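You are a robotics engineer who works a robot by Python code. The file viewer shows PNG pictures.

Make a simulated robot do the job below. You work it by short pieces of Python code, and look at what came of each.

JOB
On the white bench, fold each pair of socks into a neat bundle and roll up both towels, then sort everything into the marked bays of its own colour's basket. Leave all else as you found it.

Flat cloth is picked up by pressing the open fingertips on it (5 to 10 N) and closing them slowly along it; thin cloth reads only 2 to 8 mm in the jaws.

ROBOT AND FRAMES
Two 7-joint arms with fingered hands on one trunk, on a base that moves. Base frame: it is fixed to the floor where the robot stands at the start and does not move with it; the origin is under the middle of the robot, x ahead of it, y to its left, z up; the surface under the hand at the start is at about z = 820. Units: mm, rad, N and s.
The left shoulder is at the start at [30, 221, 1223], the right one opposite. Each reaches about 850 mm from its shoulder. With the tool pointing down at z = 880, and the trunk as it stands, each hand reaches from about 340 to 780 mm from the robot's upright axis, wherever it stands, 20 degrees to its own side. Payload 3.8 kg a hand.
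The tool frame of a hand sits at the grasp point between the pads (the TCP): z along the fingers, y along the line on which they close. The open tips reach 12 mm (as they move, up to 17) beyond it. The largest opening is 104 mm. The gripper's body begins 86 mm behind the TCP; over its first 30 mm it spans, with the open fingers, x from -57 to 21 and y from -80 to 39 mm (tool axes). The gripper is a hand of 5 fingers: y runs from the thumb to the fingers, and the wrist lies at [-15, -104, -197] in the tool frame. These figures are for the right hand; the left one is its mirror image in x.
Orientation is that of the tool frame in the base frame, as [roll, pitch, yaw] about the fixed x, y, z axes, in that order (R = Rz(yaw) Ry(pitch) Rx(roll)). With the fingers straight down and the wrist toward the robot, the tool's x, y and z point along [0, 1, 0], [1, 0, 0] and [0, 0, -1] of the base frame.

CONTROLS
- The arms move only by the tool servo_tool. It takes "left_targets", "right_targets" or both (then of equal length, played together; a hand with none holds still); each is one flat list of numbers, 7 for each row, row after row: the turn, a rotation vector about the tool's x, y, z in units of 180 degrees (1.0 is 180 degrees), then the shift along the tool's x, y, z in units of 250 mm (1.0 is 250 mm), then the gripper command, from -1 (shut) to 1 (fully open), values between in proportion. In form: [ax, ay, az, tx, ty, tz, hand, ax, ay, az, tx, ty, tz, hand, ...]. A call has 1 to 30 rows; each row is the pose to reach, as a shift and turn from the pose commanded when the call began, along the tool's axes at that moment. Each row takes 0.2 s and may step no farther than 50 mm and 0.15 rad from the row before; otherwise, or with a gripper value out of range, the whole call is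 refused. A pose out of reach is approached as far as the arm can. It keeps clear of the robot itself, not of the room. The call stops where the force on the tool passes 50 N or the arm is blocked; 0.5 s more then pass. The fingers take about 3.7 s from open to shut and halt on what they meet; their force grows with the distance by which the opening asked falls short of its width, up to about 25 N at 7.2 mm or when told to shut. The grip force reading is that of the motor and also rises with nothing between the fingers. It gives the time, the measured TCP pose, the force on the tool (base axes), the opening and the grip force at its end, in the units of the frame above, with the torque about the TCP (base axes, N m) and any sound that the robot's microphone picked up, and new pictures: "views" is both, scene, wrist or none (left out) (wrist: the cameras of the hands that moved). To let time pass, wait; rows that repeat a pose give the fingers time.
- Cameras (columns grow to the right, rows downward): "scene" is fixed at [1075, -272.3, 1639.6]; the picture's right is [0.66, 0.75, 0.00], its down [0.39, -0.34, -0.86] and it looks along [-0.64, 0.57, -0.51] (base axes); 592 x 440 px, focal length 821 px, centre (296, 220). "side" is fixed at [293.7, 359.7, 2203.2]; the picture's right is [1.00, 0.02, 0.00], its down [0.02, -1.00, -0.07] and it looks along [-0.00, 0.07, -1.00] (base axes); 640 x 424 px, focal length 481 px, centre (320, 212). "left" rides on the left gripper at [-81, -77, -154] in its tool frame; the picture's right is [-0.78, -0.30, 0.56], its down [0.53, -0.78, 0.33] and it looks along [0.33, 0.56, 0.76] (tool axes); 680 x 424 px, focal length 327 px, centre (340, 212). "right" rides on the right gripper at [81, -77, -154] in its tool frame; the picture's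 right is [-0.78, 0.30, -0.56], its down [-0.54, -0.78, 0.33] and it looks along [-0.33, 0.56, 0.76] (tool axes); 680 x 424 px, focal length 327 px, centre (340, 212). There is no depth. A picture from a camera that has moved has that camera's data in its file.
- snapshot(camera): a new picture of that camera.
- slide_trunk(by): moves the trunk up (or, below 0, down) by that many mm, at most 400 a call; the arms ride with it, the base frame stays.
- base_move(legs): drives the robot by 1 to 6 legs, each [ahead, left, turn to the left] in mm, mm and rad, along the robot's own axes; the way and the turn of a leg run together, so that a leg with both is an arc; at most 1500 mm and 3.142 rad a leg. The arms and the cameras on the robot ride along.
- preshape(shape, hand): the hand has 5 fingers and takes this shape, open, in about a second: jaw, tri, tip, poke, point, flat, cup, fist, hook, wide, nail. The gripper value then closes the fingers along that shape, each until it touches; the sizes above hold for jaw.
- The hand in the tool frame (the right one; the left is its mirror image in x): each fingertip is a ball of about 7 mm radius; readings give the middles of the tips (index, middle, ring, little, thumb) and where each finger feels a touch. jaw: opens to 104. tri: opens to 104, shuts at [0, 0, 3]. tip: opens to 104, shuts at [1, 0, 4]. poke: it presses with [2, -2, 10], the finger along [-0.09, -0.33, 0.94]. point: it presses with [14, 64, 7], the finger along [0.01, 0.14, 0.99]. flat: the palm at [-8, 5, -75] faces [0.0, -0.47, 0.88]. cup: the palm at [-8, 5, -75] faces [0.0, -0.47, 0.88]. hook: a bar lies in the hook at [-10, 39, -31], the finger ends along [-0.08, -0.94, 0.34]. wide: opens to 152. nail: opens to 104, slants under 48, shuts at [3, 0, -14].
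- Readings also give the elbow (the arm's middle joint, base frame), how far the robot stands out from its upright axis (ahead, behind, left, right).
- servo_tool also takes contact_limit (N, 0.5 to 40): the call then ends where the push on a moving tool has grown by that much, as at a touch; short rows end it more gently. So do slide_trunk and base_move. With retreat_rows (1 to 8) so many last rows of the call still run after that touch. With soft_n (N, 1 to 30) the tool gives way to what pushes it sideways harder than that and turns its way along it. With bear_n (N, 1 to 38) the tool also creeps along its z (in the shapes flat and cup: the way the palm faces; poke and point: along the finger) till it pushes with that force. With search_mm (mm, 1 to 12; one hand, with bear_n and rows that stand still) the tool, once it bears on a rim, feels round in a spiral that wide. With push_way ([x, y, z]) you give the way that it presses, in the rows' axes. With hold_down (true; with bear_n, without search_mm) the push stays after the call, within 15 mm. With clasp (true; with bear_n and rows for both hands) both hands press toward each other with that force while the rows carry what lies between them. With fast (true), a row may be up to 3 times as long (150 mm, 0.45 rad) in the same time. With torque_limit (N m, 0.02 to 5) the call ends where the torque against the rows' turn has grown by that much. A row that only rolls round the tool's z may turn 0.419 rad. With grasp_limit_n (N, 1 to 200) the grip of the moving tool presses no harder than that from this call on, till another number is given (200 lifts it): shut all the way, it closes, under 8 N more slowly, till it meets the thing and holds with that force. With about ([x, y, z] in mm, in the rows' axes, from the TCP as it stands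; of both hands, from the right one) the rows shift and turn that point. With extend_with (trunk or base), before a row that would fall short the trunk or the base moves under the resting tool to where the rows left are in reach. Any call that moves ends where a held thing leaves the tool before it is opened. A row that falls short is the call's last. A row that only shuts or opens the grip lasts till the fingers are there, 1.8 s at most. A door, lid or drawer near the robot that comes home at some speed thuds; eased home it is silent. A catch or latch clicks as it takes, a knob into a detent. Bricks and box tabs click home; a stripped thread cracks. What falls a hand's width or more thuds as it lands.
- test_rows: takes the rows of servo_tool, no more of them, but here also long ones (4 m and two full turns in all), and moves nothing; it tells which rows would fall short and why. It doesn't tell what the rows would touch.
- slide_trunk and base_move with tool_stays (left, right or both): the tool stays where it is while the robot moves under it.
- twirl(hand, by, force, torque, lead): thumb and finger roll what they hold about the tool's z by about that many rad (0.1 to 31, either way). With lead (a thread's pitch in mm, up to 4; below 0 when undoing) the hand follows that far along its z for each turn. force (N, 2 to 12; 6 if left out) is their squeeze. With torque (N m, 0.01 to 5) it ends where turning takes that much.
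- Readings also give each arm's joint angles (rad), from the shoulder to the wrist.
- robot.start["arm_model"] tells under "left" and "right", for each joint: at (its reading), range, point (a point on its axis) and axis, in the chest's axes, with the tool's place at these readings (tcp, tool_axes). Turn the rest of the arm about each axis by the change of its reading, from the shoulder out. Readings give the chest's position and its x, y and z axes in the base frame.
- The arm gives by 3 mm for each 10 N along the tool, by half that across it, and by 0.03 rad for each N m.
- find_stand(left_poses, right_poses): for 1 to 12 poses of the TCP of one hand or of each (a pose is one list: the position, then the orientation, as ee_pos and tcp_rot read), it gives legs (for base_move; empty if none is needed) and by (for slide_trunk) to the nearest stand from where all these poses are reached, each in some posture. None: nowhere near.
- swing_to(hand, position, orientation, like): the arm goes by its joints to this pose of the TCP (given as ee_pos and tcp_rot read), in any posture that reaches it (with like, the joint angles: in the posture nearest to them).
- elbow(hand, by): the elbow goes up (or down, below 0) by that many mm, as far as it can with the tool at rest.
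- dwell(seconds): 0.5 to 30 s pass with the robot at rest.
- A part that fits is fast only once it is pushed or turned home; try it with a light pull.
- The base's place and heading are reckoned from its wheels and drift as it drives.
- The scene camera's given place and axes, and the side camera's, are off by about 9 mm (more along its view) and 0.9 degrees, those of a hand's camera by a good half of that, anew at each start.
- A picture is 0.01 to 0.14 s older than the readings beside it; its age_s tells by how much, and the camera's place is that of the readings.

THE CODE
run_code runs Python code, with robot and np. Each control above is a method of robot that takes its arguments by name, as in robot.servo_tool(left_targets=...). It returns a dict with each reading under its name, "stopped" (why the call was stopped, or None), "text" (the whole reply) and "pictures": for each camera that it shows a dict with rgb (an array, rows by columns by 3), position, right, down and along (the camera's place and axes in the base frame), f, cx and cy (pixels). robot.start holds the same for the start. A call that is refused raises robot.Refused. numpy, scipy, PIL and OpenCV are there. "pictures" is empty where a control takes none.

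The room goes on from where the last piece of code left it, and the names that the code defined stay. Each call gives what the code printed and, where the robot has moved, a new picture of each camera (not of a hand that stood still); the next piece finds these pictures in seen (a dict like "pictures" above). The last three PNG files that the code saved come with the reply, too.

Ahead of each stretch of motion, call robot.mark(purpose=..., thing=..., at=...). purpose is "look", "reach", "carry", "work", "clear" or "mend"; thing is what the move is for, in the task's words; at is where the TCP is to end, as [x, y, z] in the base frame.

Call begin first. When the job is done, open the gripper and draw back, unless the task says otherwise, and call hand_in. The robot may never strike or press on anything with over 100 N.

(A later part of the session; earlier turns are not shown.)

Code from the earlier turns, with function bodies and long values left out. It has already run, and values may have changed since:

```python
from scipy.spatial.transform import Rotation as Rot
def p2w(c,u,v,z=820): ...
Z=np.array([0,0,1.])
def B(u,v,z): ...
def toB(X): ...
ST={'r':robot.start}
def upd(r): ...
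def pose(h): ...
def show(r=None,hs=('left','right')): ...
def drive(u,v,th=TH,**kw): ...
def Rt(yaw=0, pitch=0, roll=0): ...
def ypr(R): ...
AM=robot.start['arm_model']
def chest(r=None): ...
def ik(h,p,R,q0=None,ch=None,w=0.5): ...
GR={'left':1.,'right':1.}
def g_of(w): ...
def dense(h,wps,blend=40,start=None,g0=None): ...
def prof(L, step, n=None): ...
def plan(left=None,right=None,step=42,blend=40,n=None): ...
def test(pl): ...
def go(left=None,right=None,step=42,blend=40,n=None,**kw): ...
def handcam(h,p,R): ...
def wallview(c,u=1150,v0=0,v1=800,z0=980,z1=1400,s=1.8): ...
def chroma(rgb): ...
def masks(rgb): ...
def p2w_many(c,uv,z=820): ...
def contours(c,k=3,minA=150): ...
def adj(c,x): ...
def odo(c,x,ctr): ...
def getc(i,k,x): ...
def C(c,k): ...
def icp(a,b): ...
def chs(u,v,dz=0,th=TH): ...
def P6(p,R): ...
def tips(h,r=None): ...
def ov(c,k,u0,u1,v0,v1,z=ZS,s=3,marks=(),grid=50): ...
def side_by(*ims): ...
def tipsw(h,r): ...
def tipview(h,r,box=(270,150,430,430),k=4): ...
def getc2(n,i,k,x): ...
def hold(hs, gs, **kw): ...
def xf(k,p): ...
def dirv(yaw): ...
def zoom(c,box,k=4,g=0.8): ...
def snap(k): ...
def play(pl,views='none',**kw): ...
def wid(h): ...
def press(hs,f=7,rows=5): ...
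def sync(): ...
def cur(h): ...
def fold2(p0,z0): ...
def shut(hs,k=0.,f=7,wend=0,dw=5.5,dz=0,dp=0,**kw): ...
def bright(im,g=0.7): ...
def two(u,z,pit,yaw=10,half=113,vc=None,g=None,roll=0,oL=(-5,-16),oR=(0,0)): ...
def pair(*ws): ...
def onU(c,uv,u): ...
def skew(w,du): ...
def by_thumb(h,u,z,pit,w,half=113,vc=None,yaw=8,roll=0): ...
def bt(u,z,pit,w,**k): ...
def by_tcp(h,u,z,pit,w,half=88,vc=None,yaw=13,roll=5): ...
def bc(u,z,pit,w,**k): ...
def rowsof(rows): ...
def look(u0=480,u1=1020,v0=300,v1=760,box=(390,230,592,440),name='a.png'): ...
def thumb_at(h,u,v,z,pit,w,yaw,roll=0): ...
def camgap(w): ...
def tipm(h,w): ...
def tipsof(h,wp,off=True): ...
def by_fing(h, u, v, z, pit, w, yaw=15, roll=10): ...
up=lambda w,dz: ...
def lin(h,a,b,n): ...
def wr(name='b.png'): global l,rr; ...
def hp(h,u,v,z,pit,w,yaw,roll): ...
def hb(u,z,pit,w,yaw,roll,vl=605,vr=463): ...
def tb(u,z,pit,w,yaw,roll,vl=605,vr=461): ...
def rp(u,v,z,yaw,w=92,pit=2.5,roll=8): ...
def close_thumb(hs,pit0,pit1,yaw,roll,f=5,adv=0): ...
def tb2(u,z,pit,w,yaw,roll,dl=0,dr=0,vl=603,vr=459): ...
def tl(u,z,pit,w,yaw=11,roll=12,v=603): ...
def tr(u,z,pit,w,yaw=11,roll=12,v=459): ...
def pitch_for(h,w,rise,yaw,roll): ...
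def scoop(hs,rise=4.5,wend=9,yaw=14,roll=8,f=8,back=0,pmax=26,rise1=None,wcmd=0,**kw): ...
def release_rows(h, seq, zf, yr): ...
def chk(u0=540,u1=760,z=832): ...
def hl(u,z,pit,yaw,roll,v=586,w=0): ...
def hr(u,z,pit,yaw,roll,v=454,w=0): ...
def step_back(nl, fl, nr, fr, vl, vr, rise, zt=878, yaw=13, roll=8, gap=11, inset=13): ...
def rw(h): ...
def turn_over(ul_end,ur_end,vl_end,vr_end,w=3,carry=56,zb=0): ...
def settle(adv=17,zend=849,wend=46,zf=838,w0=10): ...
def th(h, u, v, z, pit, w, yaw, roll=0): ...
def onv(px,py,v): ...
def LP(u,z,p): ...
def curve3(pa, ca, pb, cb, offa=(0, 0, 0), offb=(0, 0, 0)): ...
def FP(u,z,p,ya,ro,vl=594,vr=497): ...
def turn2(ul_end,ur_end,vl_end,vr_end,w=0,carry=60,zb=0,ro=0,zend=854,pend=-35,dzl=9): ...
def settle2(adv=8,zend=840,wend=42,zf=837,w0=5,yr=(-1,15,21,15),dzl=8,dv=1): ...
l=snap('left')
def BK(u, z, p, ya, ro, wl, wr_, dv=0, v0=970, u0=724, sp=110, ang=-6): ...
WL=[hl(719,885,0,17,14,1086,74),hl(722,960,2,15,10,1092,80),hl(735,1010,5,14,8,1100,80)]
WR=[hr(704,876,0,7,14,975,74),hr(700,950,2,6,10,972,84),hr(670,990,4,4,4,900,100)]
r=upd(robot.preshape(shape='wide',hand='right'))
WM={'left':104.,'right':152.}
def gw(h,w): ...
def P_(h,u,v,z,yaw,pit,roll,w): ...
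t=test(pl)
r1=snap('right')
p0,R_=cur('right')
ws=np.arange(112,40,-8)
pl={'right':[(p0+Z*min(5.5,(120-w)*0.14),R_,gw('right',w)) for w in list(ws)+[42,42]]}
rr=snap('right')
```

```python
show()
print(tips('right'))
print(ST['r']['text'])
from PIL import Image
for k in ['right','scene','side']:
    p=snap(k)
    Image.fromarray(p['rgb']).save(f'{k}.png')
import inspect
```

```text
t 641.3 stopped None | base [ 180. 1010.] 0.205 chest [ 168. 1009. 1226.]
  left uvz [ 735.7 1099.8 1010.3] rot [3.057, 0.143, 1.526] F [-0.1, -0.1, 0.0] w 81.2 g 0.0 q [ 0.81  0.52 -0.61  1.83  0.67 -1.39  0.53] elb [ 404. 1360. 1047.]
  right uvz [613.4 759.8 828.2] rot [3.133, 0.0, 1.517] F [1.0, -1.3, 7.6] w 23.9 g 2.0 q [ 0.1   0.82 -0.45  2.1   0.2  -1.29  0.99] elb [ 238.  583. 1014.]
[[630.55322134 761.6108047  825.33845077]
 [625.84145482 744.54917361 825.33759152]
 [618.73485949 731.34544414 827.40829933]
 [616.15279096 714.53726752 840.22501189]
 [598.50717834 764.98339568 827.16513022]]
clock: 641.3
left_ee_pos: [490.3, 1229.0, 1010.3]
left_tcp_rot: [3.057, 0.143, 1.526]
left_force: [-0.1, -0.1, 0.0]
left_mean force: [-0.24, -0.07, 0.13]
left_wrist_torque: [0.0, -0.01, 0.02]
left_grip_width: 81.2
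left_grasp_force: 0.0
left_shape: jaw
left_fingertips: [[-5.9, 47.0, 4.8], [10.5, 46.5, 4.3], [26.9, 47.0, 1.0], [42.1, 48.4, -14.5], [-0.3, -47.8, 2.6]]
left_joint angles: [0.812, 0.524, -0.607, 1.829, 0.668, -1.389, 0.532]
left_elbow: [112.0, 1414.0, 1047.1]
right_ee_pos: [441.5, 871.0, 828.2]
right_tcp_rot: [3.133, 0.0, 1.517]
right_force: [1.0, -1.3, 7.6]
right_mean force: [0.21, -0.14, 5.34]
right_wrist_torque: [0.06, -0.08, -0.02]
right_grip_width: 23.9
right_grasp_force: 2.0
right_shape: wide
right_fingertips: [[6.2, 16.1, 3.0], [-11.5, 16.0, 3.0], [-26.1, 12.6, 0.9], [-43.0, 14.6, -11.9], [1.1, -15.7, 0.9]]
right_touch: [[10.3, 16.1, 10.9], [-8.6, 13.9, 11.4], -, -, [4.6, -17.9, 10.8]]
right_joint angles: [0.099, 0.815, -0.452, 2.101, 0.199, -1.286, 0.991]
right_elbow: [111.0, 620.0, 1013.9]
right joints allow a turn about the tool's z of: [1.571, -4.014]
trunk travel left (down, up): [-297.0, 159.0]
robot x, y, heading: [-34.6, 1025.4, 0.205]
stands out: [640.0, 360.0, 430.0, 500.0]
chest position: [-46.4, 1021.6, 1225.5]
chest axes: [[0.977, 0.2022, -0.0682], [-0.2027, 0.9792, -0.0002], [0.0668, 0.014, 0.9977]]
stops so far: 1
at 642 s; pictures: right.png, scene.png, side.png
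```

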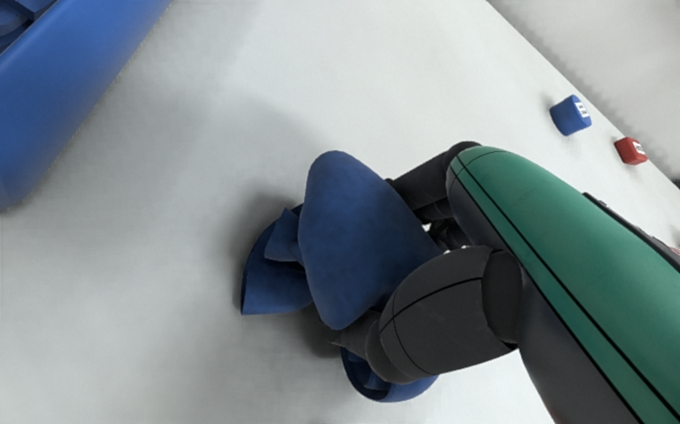

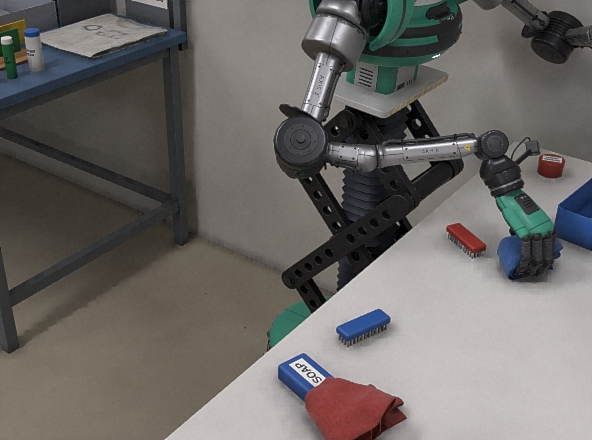

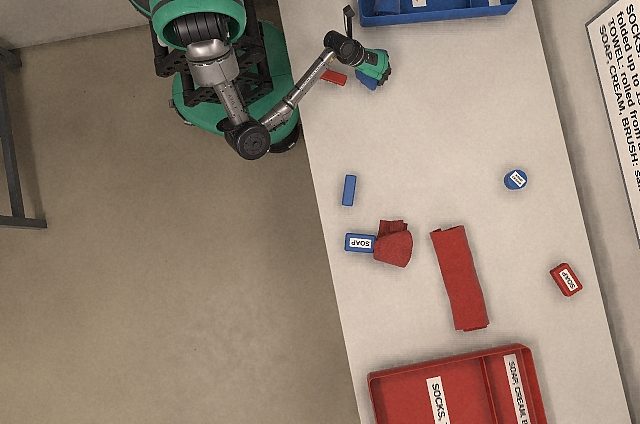

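```python
robot.mark(purpose='reach',thing='blue sock bundle',at=B(613,760,828).tolist())
print(GR)
g0=GR['right']
r=hold(['right'],[g0-0.05,g0-0.10,g0-0.15,g0-0.15],bear_n=5)
show(['right'])
print(r['right_touch'])
```

```text
{'left': 0.5384615384615385, 'right': -0.4473684210526315}
TXT ['stops so far: 1']
Traceback (most recent call last):
  File "code209", line 5, in <module>
    show(['right'])
    ~~~~^^^^^^^^^^^
  File "code4", line 9, in show
    print('t',r['clock'],'stopped',r['stopped'],'| base',np.round(toB([*r['robot x, y, heading'][:2],0])[:2]),r['robot x, y, heading'][2],'chest',np.round(toB(r['chest position'])))
              ~^^^^^^^^^
TypeError: list indices must be integers or slices, not str
at 644 s; pictures: scene, side
```

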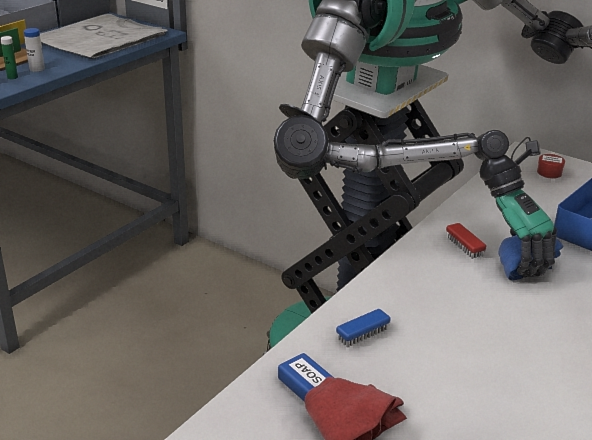

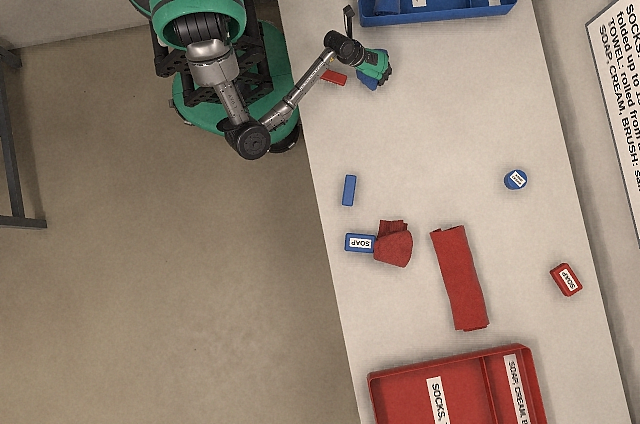

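```python
show()
print(r['right_touch'], r['right_fingertips'])
p=snap('right');Image.fromarray(p['rgb']).save('right.png')
```

```text
t 644.1 stopped None | base [ 180. 1010.] 0.205 chest [ 167. 1009. 1226.]
  left uvz [ 735.5 1099.8 1010.3] rot [3.057, 0.143, 1.526] F [-0.1, 0.1, 0.1] w 81.2 g 0.0 q [ 0.81  0.52 -0.61  1.83  0.67 -1.39  0.53] elb [ 404. 1360. 1047.]
  right uvz [613.2 760.2 828.5] rot [3.133, -0.002, 1.517] F [0.6, -0.4, 6.7] w 22.1 g 1.1 q [ 0.1   0.81 -0.45  2.1   0.2  -1.29  0.99] elb [ 238.  583. 1014.]
[[10.0, 16.2, 11.6], [-6.9, 17.0, 10.9], None, None, [3.6, -17.0, 10.4]] [[6.0, 14.9, 2.9], [-10.8, 18.8, 2.1], [-28.1, 14.1, 0.5], [-42.7, 16.5, -11.8], [0.9, -13.4, 2.0]]
at 644 s; pictures: right.png
```

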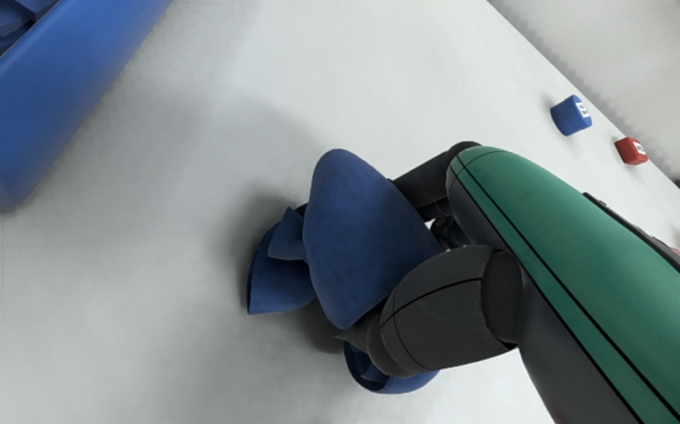

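```python
r=hold(['right'],[-0.72,-0.85,-1,-1],bear_n=4,grasp_limit_n=12)
show(hs=['right'])
print(r['right_touch'], r['right_fingertips'])
p=snap('right');Image.fromarray(p['rgb']).save('right.png')
```

```text
TXT ['stops so far: 1']
t 645.7 stopped None | base [ 180. 1010.] 0.205 chest [ 168. 1009. 1225.]
  right uvz [612.6 760.3 828.4] rot [3.136, 0.0, 1.518] F [-0.4, 0.9, 2.9] w 14.7 g 11.6 q [ 0.1   0.82 -0.45  2.1   0.2  -1.29  0.99] elb [ 238.  583. 1014.]
[[9.9, 13.4, 10.7], None, None, None, None] [[5.7, 12.9, 3.2], [-10.7, 13.5, 3.8], [-28.1, 12.3, 1.8], [-41.9, 12.7, -12.1], [1.0, -9.9, 2.1]]
at 646 s; pictures: scene, right, side, right.png
```

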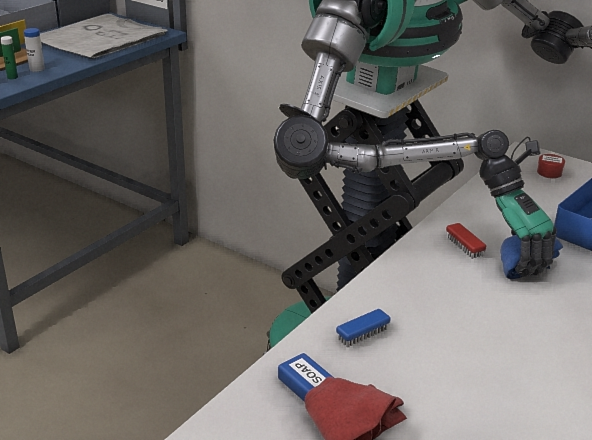

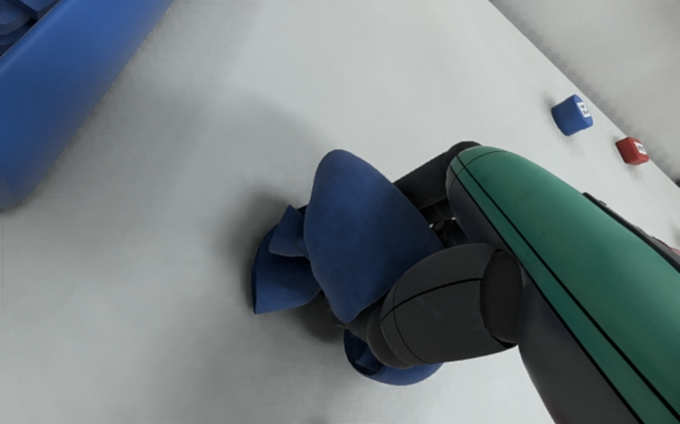

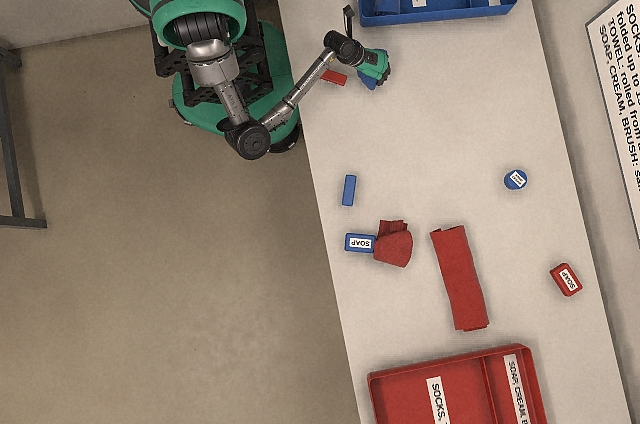

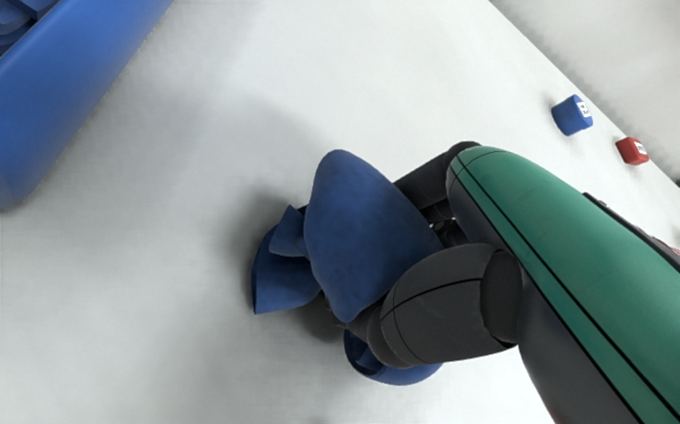

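```python
robot.mark(purpose='carry',thing='blue sock bundle',at=B(835,1000,850).tolist())
sync()
r=go(right=[(B(613,760,900),Rt(-15,0,0),-1)],step=18)
show(hs=['right'])
p=snap('right');Image.fromarray(p['rgb']).save('right.png')
s=snap('scene');Image.fromarray(s['rgb'][150:330,440:592]).resize((152*5,180*5),Image.LANCZOS).save('z.png')
```

```text
TXT ['stops so far: 1']
t 647.2 stopped None | base [ 180. 1010.] 0.205 chest [ 168. 1008. 1226.]
  right uvz [612.9 759.8 898.7] rot [-3.137, 0.002, 1.517] F [0.1, 0.1, -0.5] w 13.1 g 12.3 q [ 0.18  0.84 -0.37  2.23  0.34 -1.48  0.94] elb [ 256.  575. 1026.]
at 647 s; pictures: scene, right, side, right.png, z.png
```

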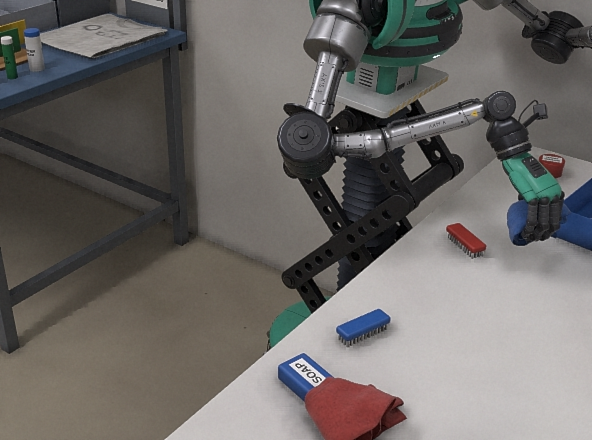

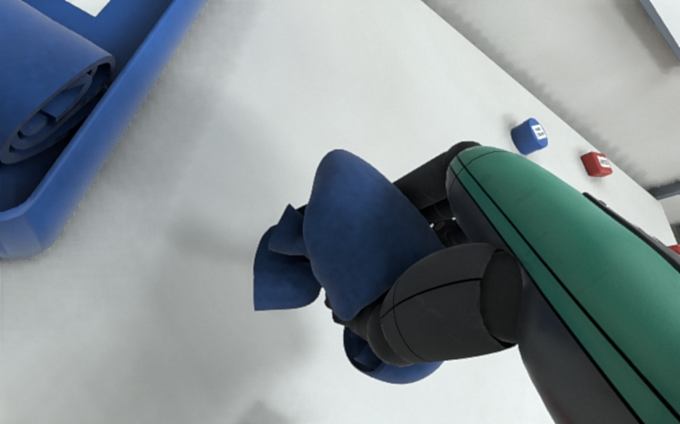

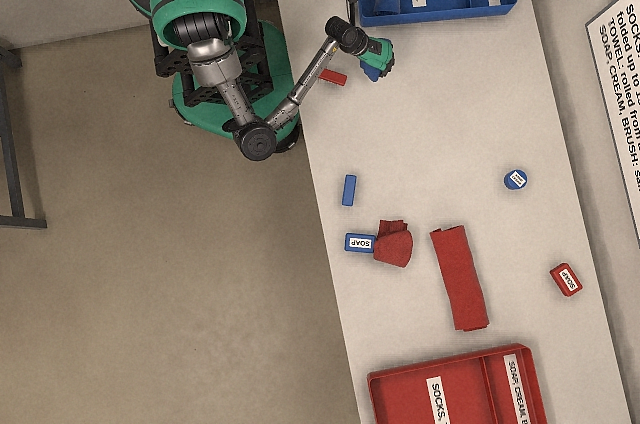

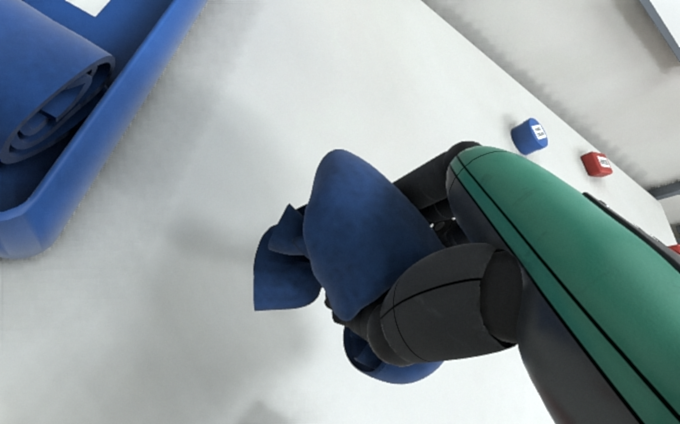

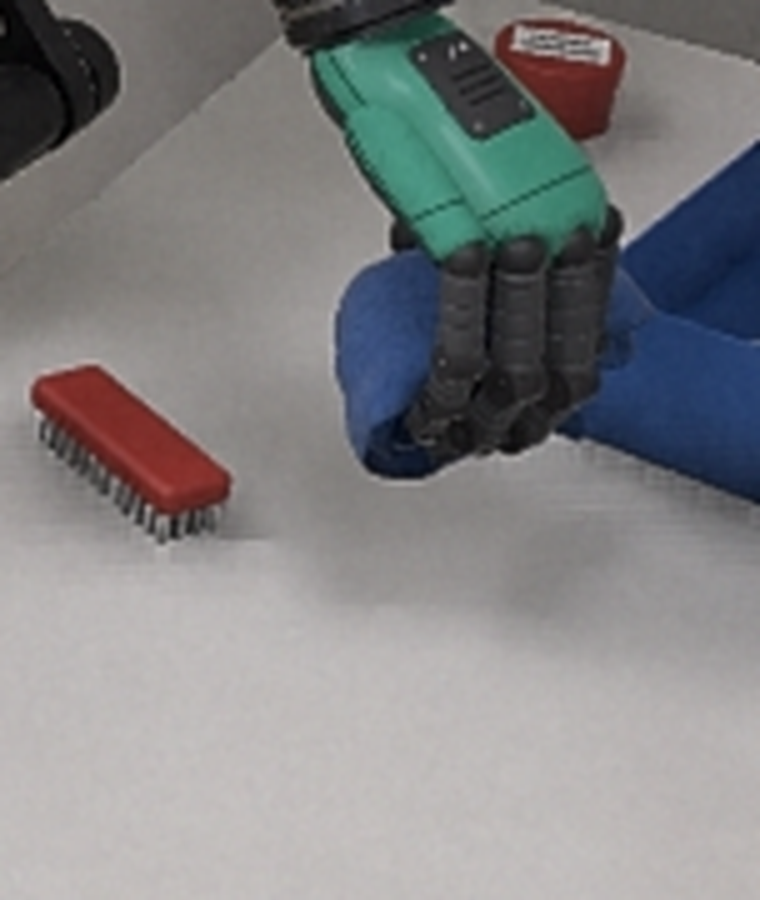

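```python
Lw=[(B(760,1215,1020),Rt(0,10,0),gw('left',80))]
Rw=[(B(640,775,965),Rt(-13,0,0),-1),(B(800,930,965),Rt(-8,0,0),-1),(B(842,985,945),Rt(-6,0,0),-1),(B(842,985,900),Rt(-6,0,0),-1)]
pl=plan(left=Lw,right=Rw,step=36)
t=test(pl);print(t['text'])
print(ypr(pose('left')[1]))
```

```text
TEST 13 rows: every row is in reach
left fingertips at the last pose, as now bent (base frame): [[538.0, 1351.0, 1025.0], [534.0, 1367.0, 1025.0], [530.0, 1383.0, 1028.0], [525.0, 1398.0, 1043.0], [445.0, 1337.0, 1010.0]]
right fingertips at the last pose, as now bent (base frame): [[631.0, 1147.0, 897.0], [633.0, 1130.0, 898.0], [631.0, 1113.0, 901.0], [634.0, 1098.0, 913.0], [608.0, 1140.0, 899.0]]
every row is in reach
left fingertips at the last pose, as now bent (base frame): [[538.0, 1351.0, 1025.0], [534.0, 1367.0, 1025.0], [530.0, 1383.0, 1028.0], [525.0, 1398.0, 1043.0], [445.0, 1337.0, 1010.0]]
right fingertips at the last pose, as now bent (base frame): [[631.0, 1147.0, 897.0], [633.0, 1130.0, 898.0], [631.0, 1113.0, 901.0], [634.0, 1098.0, 913.0], [608.0, 1140.0, 899.0]]
[-13.9   4.7  -8.2]
at 647 s; pictures: scene, side
```

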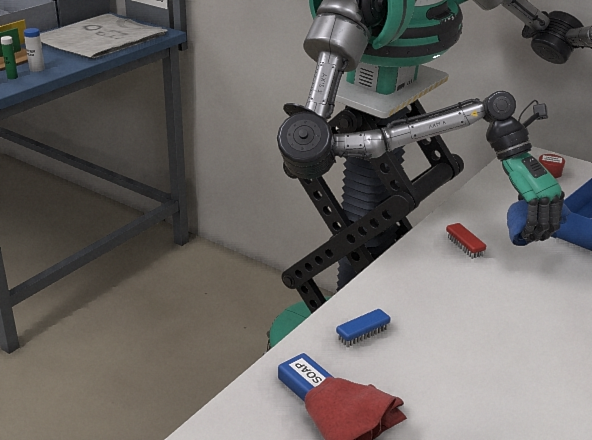

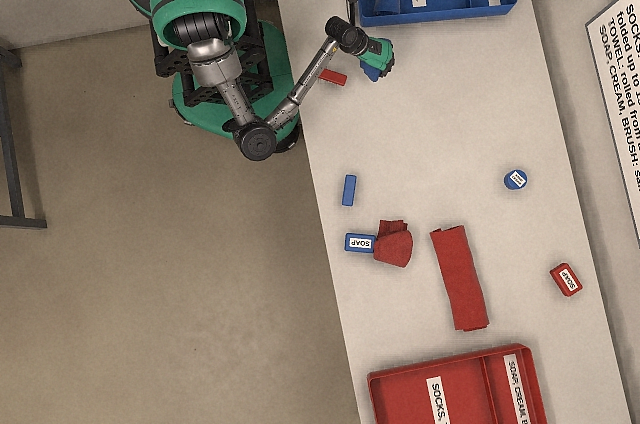

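```python
def jpts(h,q,ch=None):
    c,Cm=ch or chest();A=AM[h];pts=[np.array(p,float) for p in A['point']];axs=[np.array(a,float) for a in A['axis']]
    for i in range(7):
        M=Rot.from_rotvec(axs[i]*(q[i]-A['at'][i])).as_matrix()
        for j in range(i+1,7):
            pts[j]=pts[i]+M@(pts[j]-pts[i]);axs[j]=M@axs[j]
    return np.array([toB(c+Cm@p) for p in pts])
print(np.round(jpts('left',ST['r']['left_joint angles'])))
for tg,R in [(B(760,1215,1020),Rt(0,10,0)),(B(780,1200,1020),Rt(5,10,0)),(B(740,1200,1020),Rt(10,5,0))]:
    q,e=ik('left',tg,R);print(np.round(q,2),round(e,1),np.round(jpts('left',q)[3]))
```

```text
[[ 209. 1160. 1223.]
 [ 209. 1229. 1223.]
 [ 261. 1273. 1167.]
 [ 404. 1359. 1047.]
 [ 492. 1306. 1084.]
 [ 630. 1170. 1194.]
 [ 664. 1155. 1154.]]
[ 0.76  0.69 -0.53  1.88  0.5  -1.39  0.62] 0.0 [ 379. 1403. 1058.]
[ 0.83  0.6  -0.6   1.79  0.4  -1.43  0.7 ] 0.0 [ 400. 1380. 1059.]
[ 0.81  0.62 -0.59  1.9   0.42 -1.61  0.8 ] 0.0 [ 395. 1384. 1058.]
at 647 s; pictures: none, as the robot has not moved
```

```python
robot.mark(purpose='carry',thing='blue sock bundle',at=B(842,985,835).tolist())
Lw=[(B(790,1188,1035),Rt(5,10,0),gw('left',80))]
Rw=[(B(640,775,965),Rt(-13,0,0),-1),(B(800,930,962),Rt(-8,0,0),-1),(B(842,985,940),Rt(-6,0,0),-1),(B(842,985,885),Rt(-6,0,0),-1)]
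pl=plan(left=Lw,right=Rw,step=34)
r=play(pl);show()
wr()
```

```text
TXT ['stops so far: 1']
t 650.4 stopped None | base [ 180. 1010.] 0.205 chest [ 168. 1008. 1226.]
  left uvz [ 790.1 1187.8 1035.4] rot [2.965, -0.007, 1.865] F [0.1, -0.1, -0.1] w 81.2 g 0.1 q [ 0.91  0.57 -0.63  1.74  0.41 -1.46  0.7 ] elb [ 416. 1370. 1070.]
  right uvz [841.5 984.9 885.7] rot [-3.14, -0.002, 1.674] F [-0.3, 0.2, -0.4] w 12.9 g 12.6 q [ 1.02 -0.01 -0.78  0.93  0.18 -1.2   0.77] elb [ 456.  809. 1070.]
at 651 s; pictures: scene, right, left, side, b.png
```

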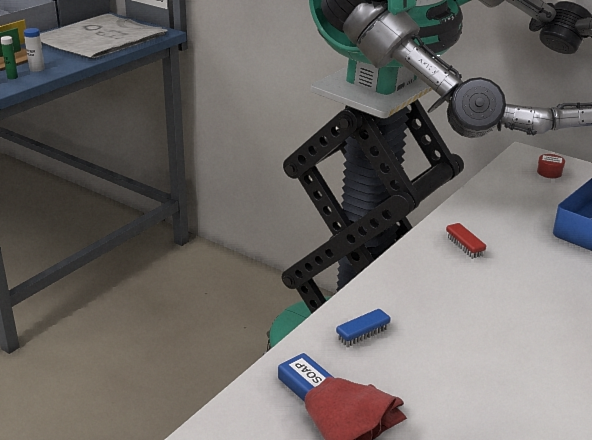

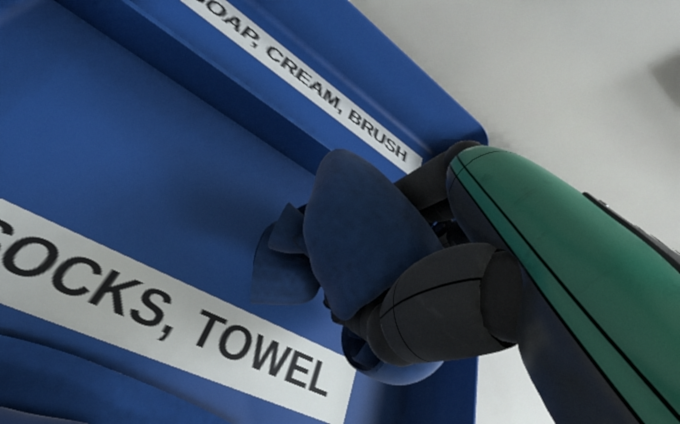

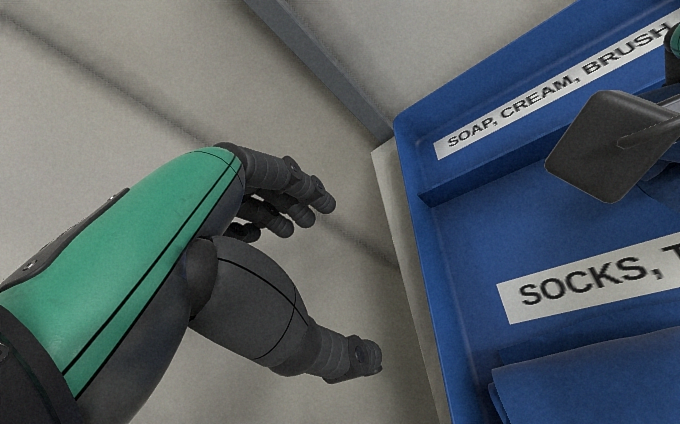

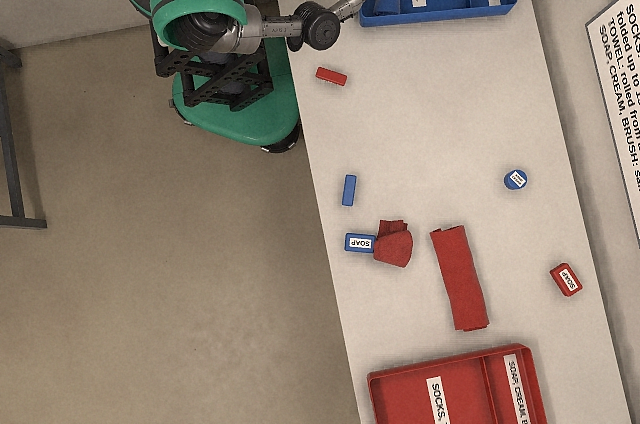

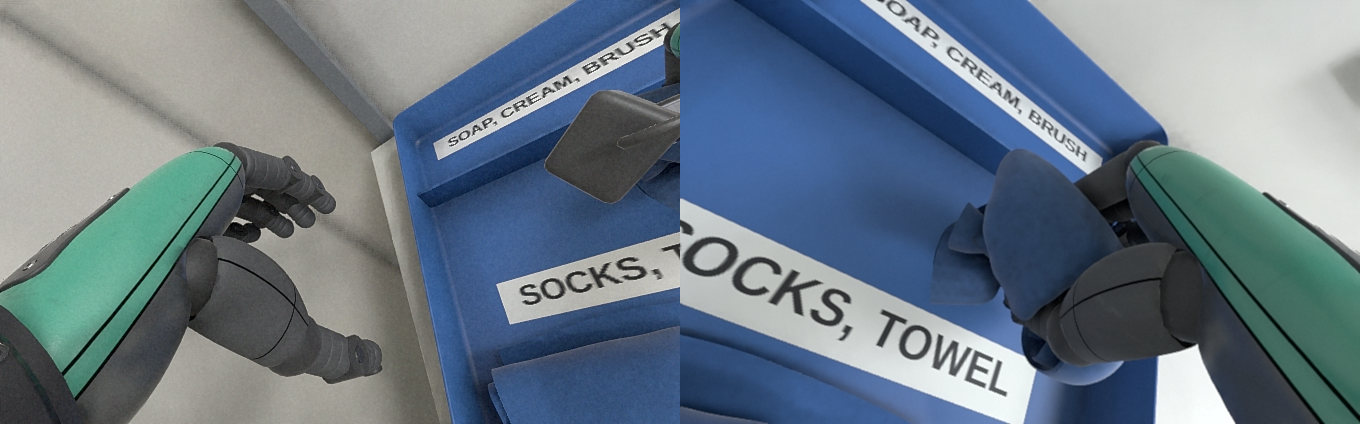

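```python
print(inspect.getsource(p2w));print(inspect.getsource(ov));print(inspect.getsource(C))
c=C(rr,'right')
for nm,px,z in [('div foot',(60,20),825),('div foot',(300,170),825),('div top',(130,0),865),('div top',(330,148),865),('roll far',(0,335),845),('roll far',(200,418),845),('lab',(355,366),825),('lab',(0,200),825),('lab',(0,300),825),('rwall top',(476,400),896)]:
    print(nm,np.round(toB(p2w(c,px,z))))
```

```text
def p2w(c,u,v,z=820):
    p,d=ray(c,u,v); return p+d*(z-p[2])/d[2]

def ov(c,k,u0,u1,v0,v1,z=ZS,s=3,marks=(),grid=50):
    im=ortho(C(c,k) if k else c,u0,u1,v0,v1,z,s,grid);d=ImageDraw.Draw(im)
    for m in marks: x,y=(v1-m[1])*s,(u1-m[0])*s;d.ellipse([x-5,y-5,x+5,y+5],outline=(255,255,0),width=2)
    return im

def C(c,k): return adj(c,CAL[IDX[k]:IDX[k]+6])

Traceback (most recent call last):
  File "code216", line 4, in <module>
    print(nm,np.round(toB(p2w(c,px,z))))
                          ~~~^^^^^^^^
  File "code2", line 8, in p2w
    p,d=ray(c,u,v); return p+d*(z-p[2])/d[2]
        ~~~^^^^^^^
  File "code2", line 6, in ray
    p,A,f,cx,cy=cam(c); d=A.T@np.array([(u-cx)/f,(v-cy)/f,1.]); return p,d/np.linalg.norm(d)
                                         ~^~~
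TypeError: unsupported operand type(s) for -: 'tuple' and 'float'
at 651 s; pictures: none, as the robot has not moved
```

```python
for nm,px,z in [('div foot',(60,20),825),('div foot',(300,170),825),('div top',(130,0),865),('div top',(330,148),865),('roll far',(0,335),845),('roll far',(200,418),845),('lab',(355,366),825),('lab',(0,200),825),('lab',(0,300),825),('rwall top',(476,400),896)]:
    print(nm,np.round(toB(p2w(c,*px,z))))
```

```text
div foot [ 943. 1183.  825.]
div foot [ 935. 1011.  825.]
div top [ 949. 1148.  865.]
div top [ 935. 1008.  865.]
roll far [ 778. 1109.  845.]
roll far [ 764. 1024.  845.]
lab [809. 927. 825.]
lab [ 831. 1145.  825.]
lab [ 791. 1120.  825.]
rwall top [802. 890. 896.]
at 651 s; pictures: none, as the robot has not moved
```

```python
r=go(right=[(B(845,990,836),Rt(-6,0,0),-1)],step=14,contact_limit=6)
show(hs=['right'])
robot.mark(purpose='clear',thing='blue sock bundle',at=B(845,990,836).tolist())
r=hold(['right'],list(np.linspace(-0.75,0.3,10)),contact_limit=15)
show(hs=['right']);print(r['right_touch'],r['right_fingertips'])
wr()
```

```text
TXT ['stops so far: 1']
t 652.9 stopped None | base [ 180. 1010.] 0.205 chest [ 168. 1008. 1226.]
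  right uvz [845.4 989.9 835.9] rot [3.14, 0.0, 1.679] F [-0.1, 0.3, -0.5] w 13.1 g 12.1 q [ 1.04 -0.04 -0.91  0.73  0.23 -1.03  0.83] elb [ 457.  822. 1076.]
TXT ['stops so far: 1']
t 657.8 stopped None | base [ 180. 1010.] 0.205 chest [ 167. 1008. 1226.]
  right uvz [845.5 990.  836.4] rot [3.14, 0.0, 1.679] F [-0.1, 0.1, -0.4] w 94.3 g 0.1 q [ 1.04 -0.04 -0.91  0.73  0.23 -1.03  0.83] elb [ 457.  821. 1076.]
Traceback (most recent call last):
  File "code218", line 5, in <module>
    show(hs=['right']);print(r['right_touch'],r['right_fingertips'])
                             ~^^^^^^^^^^^^^^^
KeyError: 'right_touch'
at 658 s; pictures: scene, right, side
```

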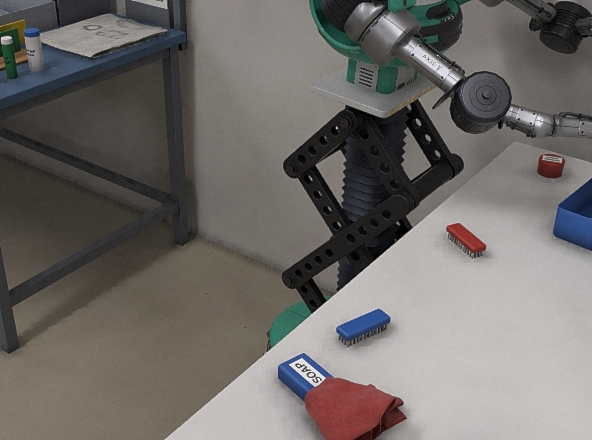

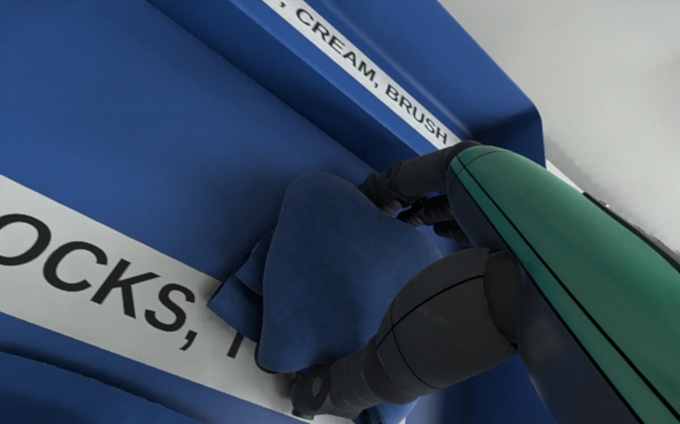

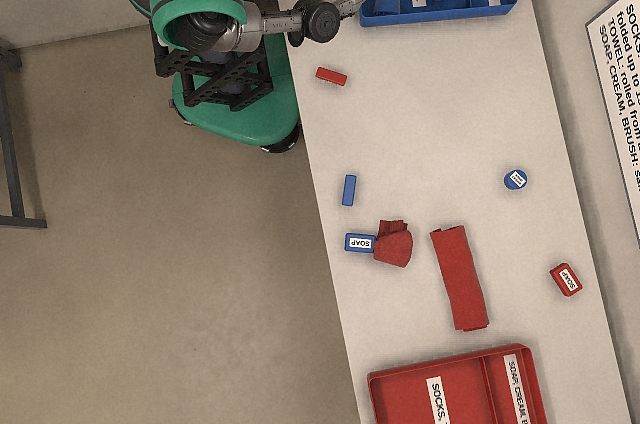

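```python
robot.mark(purpose='clear',thing='blue sock bundle',at=B(800,965,985).tolist())
r=go(right=[(B(845,990,848),Rt(-6,0,0),0.58),(B(843,988,900),Rt(-6,0,0),0.58),(B(800,965,985),Rt(-6,0,0),0.3)],step=18,blend=20)
show(hs=['right'])
wr()
im=ov(rr,'right',620,1080,840,1240,z=835,s=2);im.save('o.png')
```

```text
TXT ['stops so far: 1']
t 660.4 stopped None | base [ 180. 1010.] 0.205 chest [ 168. 1008. 1226.]
  right uvz [800.1 964.9 984.2] rot [3.14, -0.002, 1.676] F [0.3, 0.1, -0.5] w 96.1 g 0.1 q [ 1.06  0.19 -0.83  1.36  0.33 -1.51  0.82] elb [ 460.  753. 1080.]
at 660 s; pictures: scene, right, side, b.png, o.png
```

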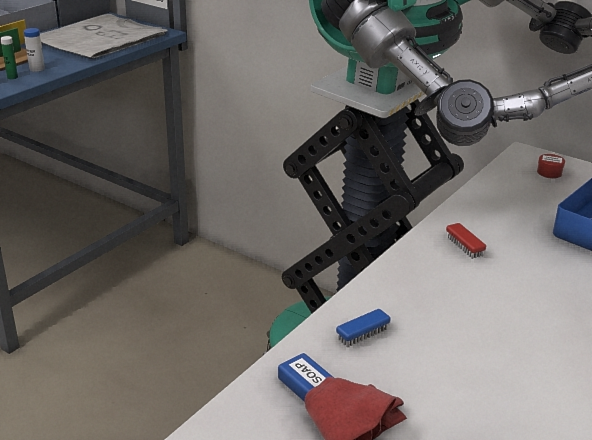

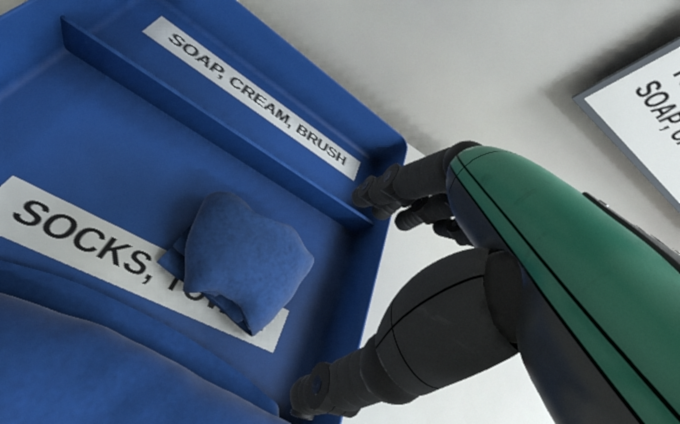

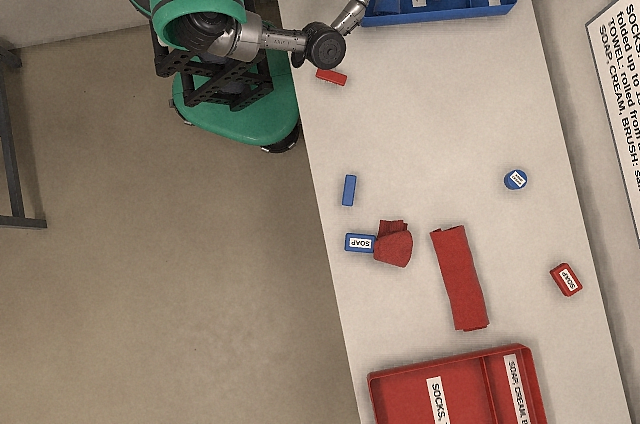

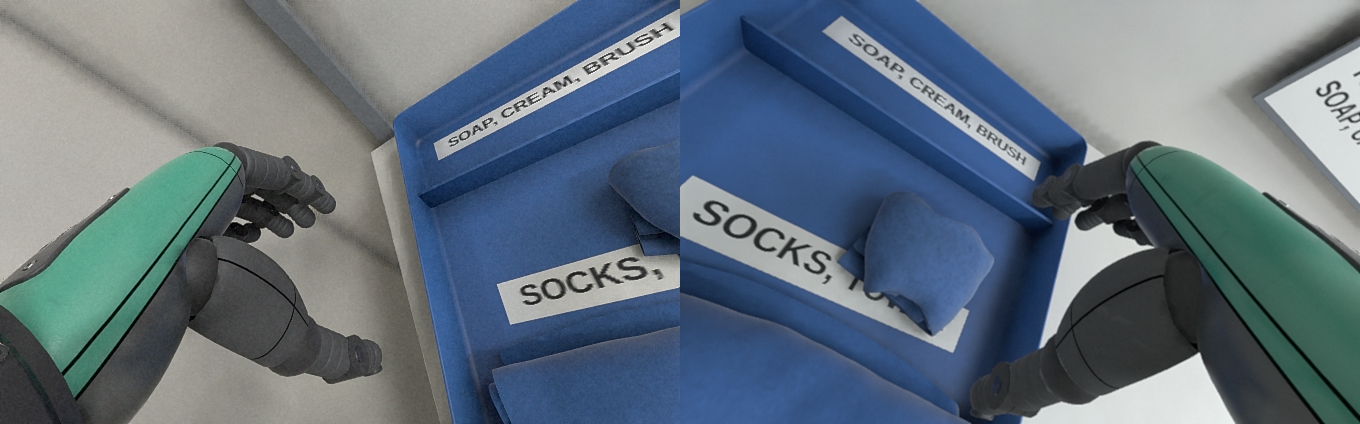

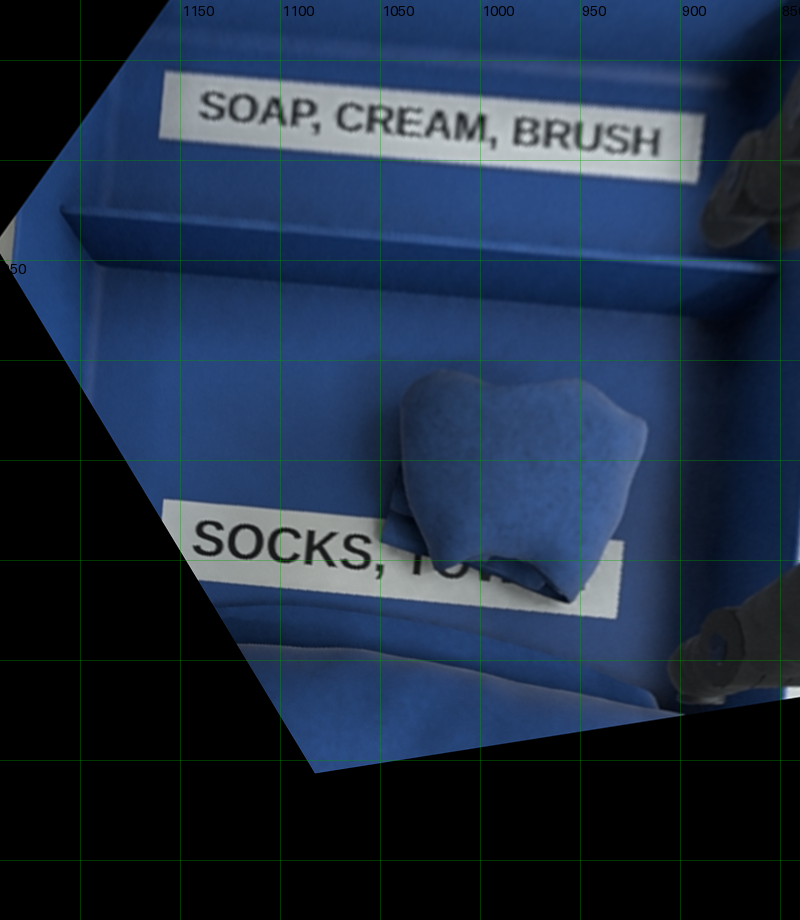

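```python
blueL,blueR=l,rr
sc=snap('scene');sd=snap('side')
a=ov(sc,'scene',400,640,680,1230,z=850,s=2);b=ov(sd,'side',400,640,680,900,z=850,s=2)
side_by(a,b).save('o.png') if False else None
W=Image.new('RGB',(a.width+b.width,a.height));W.paste(a,(0,0));W.paste(b,(a.width,0));W.save('o.png')
for bu,bv in [(180,900),(140,920),(110,925),(90,925)]:
    ch=chs(bu,bv)
    out=[]
    for h,tg,R in [('left',B(510,1136,850),Rt(-10,5,0)),('left',B(510,1136,960),Rt(-10,5,0)),('left',B(510,1136,850),Rt(15,5,0)),('right',B(495,763,842),Rt(60,5,0)),('right',B(495,763,950),Rt(60,5,0))]:
        q,e=ik(h,tg,R,ch=ch);out.append((h,np.round(q,2).tolist(),round(e,1),np.round(jpts(h,q,ch)[3]).tolist()))
    print(bu,bv);[print('  ',o) for o in out]
print(AM['left']['range']);print(AM['right']['range'])
```

```text
180 900
   ('left', [0.39, 1.55, -1.11, 2.45, 0.09, -0.79, 1.38], np.float64(0.0), [231.0, 1410.0, 1196.0])
   ('left', [-0.0, 1.96, -0.34, 2.5, 0.79, -0.56, 1.21], np.float64(35.1), [243.0, 1393.0, 1323.0])
   ('left', [0.22, 1.32, -0.93, 2.48, 0.03, -1.29, 1.61], np.float64(0.0), [239.0, 1396.0, 1133.0])
   ('right', [0.41, 1.3, -0.99, 2.3, 1.0, -0.58, -0.1], np.float64(0.0), [257.0, 403.0, 1132.0])
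   ('right', [0.73, 1.46, -1.0, 2.49, 1.28, -0.71, -0.04], np.float64(0.0), [254.0, 389.0, 1190.0])
140 920
   ('left', [0.3, 1.36, -0.9, 2.35, 0.24, -0.87, 1.17], np.float64(0.0), [205.0, 1420.0, 1146.0])
   ('left', [-0.12, 1.09, -0.04, 2.5, 0.67, -1.24, 0.68], np.float64(10.1), [172.0, 1397.0, 1085.0])
   ('left', [0.16, 1.09, -0.75, 2.37, 0.06, -1.35, 1.39], np.float64(0.0), [203.0, 1389.0, 1073.0])
   ('right', [0.54, 1.27, -1.04, 2.17, 1.22, -0.58, -0.29], np.float64(0.0), [231.0, 425.0, 1132.0])
   ('right', [0.65, 1.4, -0.86, 2.35, 1.42, -0.76, -0.21], np.float64(0.0), [223.0, 413.0, 1175.0])
110 925
   ('left', [0.27, 1.23, -0.78, 2.27, 0.33, -0.91, 1.02], np.float64(0.0), [182.0, 1413.0, 1114.0])
   ('left', [0.53, 1.4, -0.73, 2.45, 0.68, -1.05, 0.98], np.float64(0.0), [188.0, 1428.0, 1172.0])
   ('left', [0.22, 0.99, -0.74, 2.28, 0.1, -1.36, 1.3], np.float64(0.0), [186.0, 1378.0, 1053.0])
   ('right', [0.37, 1.14, -0.77, 2.07, 1.28, -0.72, -0.42], np.float64(0.0), [199.0, 445.0, 1097.0])
   ('right', [0.41, 1.21, -0.54, 2.24, 1.4, -0.94, -0.3], np.float64(0.0), [200.0, 433.0, 1123.0])
90 925
   ('left', [0.28, 1.16, -0.73, 2.21, 0.38, -0.92, 0.93], np.float64(0.0), [167.0, 1404.0, 1097.0])
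   ('left', [0.45, 1.29, -0.61, 2.38, 0.69, -1.1, 0.89], np.float64(0.0), [177.0, 1420.0, 1143.0])
   ('left', [0.27, 0.95, -0.73, 2.22, 0.12, -1.35, 1.26], np.float64(0.0), [176.0, 1370.0, 1046.0])
   ('right', [0.25, 0.98, -0.56, 2.0, 1.24, -0.88, -0.51], np.float64(0.0), [174.0, 468.0, 1055.0])
   ('right', [0.39, 1.08, -0.46, 2.16, 1.36, -1.06, -0.35], np.float64(0.0), [190.0, 451.0, 1090.0])
[[-1.15192, 2.96706], [-0.40143, 2.56563], [-2.56563, 2.56563], [0.03491, 2.51327], [-2.86234, 2.86234], [-2.00713, 2.00713], [-3.00197, 3.00197]]
[[-1.15192, 2.96706], [-0.40143, 2.56563], [-2.56563, 2.56563], [0.03491, 2.51327], [-2.86234, 2.86234], [-2.00713, 2.00713], [-3.00197, 3.00197]]
at 660 s; pictures: o.png
```

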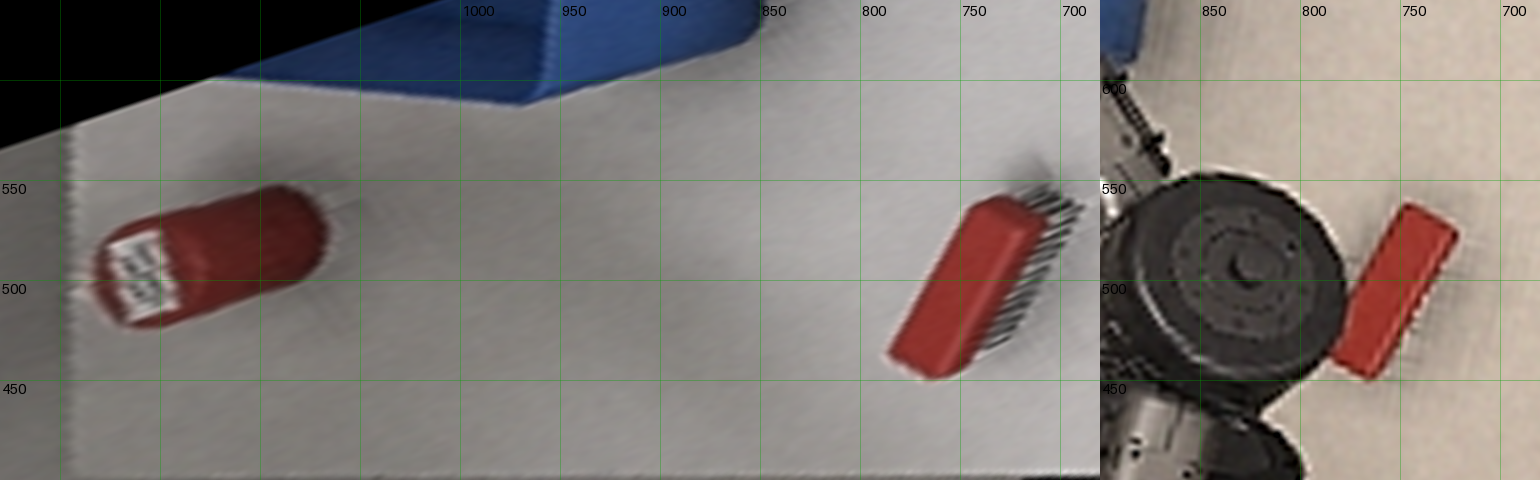

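```python
robot.mark(purpose='reach',thing='red cream and red brush',at=B(504,1138,850).tolist())
r=drive(85,880);sync();show()
Lw=[(B(600,1100,1000),Rt(8,8,0),gw('left',80)),(B(500,1136,925),Rt(10,8,0),gw('left',80))]
Rw=[(B(590,790,975),Rt(25,4,0),gw('right',70)),(B(492,750,915),Rt(62,8,0),gw('right',62))]
pl=plan(left=Lw,right=Rw,step=36)
t=test(pl)
if 'every row' in t['text']:
    r=play(pl);show();wr()
```

```text
t 662.5 stopped None | base [ 80. 883.] 0.208 chest [  74.  879. 1226.]
  left uvz [ 695.7 1061.3 1036.6] rot [2.965, -0.009, 1.869] F [-0.3, -0.3, 0.4] w 81.2 g 0.0 q [ 0.91  0.56 -0.63  1.74  0.41 -1.46  0.7 ] elb [ 321. 1242. 1070.]
  right uvz [705.8 838.6 985.2] rot [3.14, -0.002, 1.679] F [-0.1, 0.4, -0.2] w 95.9 g 0.2 q [ 1.06  0.19 -0.83  1.36  0.33 -1.52  0.82] elb [ 368.  626. 1080.]
TEST 13 rows: every row is in reach
left fingertips at the last pose, as now bent (base frame): [[299.0, 1228.0, 927.0], [292.0, 1244.0, 927.0], [286.0, 1259.0, 930.0], [279.0, 1273.0, 945.0], [209.0, 1198.0, 915.0]]
right fingertips at the last pose, as now bent (base frame): [[335.0, 893.0, 918.0], [351.0, 889.0, 919.0], [366.0, 884.0, 923.0], [381.0, 876.0, 940.0], [310.0, 783.0, 905.0]]
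TXT ['stops so far: 1']
t 665.4 stopped None | base [ 80. 884.] 0.208 chest [  74.  880. 1226.]
  left uvz [ 499.9 1136.6  924.4] rot [3.002, 0.007, 1.954] F [-0.1, -0.1, 0.2] w 81.4 g 0.0 q [ 0.03  1.16 -0.33  2.4   0.34 -1.26  1.14] elb [ 138. 1365. 1098.]
  right uvz [493.4 750.9 914.8] rot [2.997, 0.002, 2.862] F [-0.3, 0.1, 0.0] w 63.7 g 0.0 q [ 0.42  1.03 -0.61  2.12  1.31 -0.92 -0.39] elb [ 192.  417. 1078.]
at 665 s; pictures: scene, right, left, side, b.png
```

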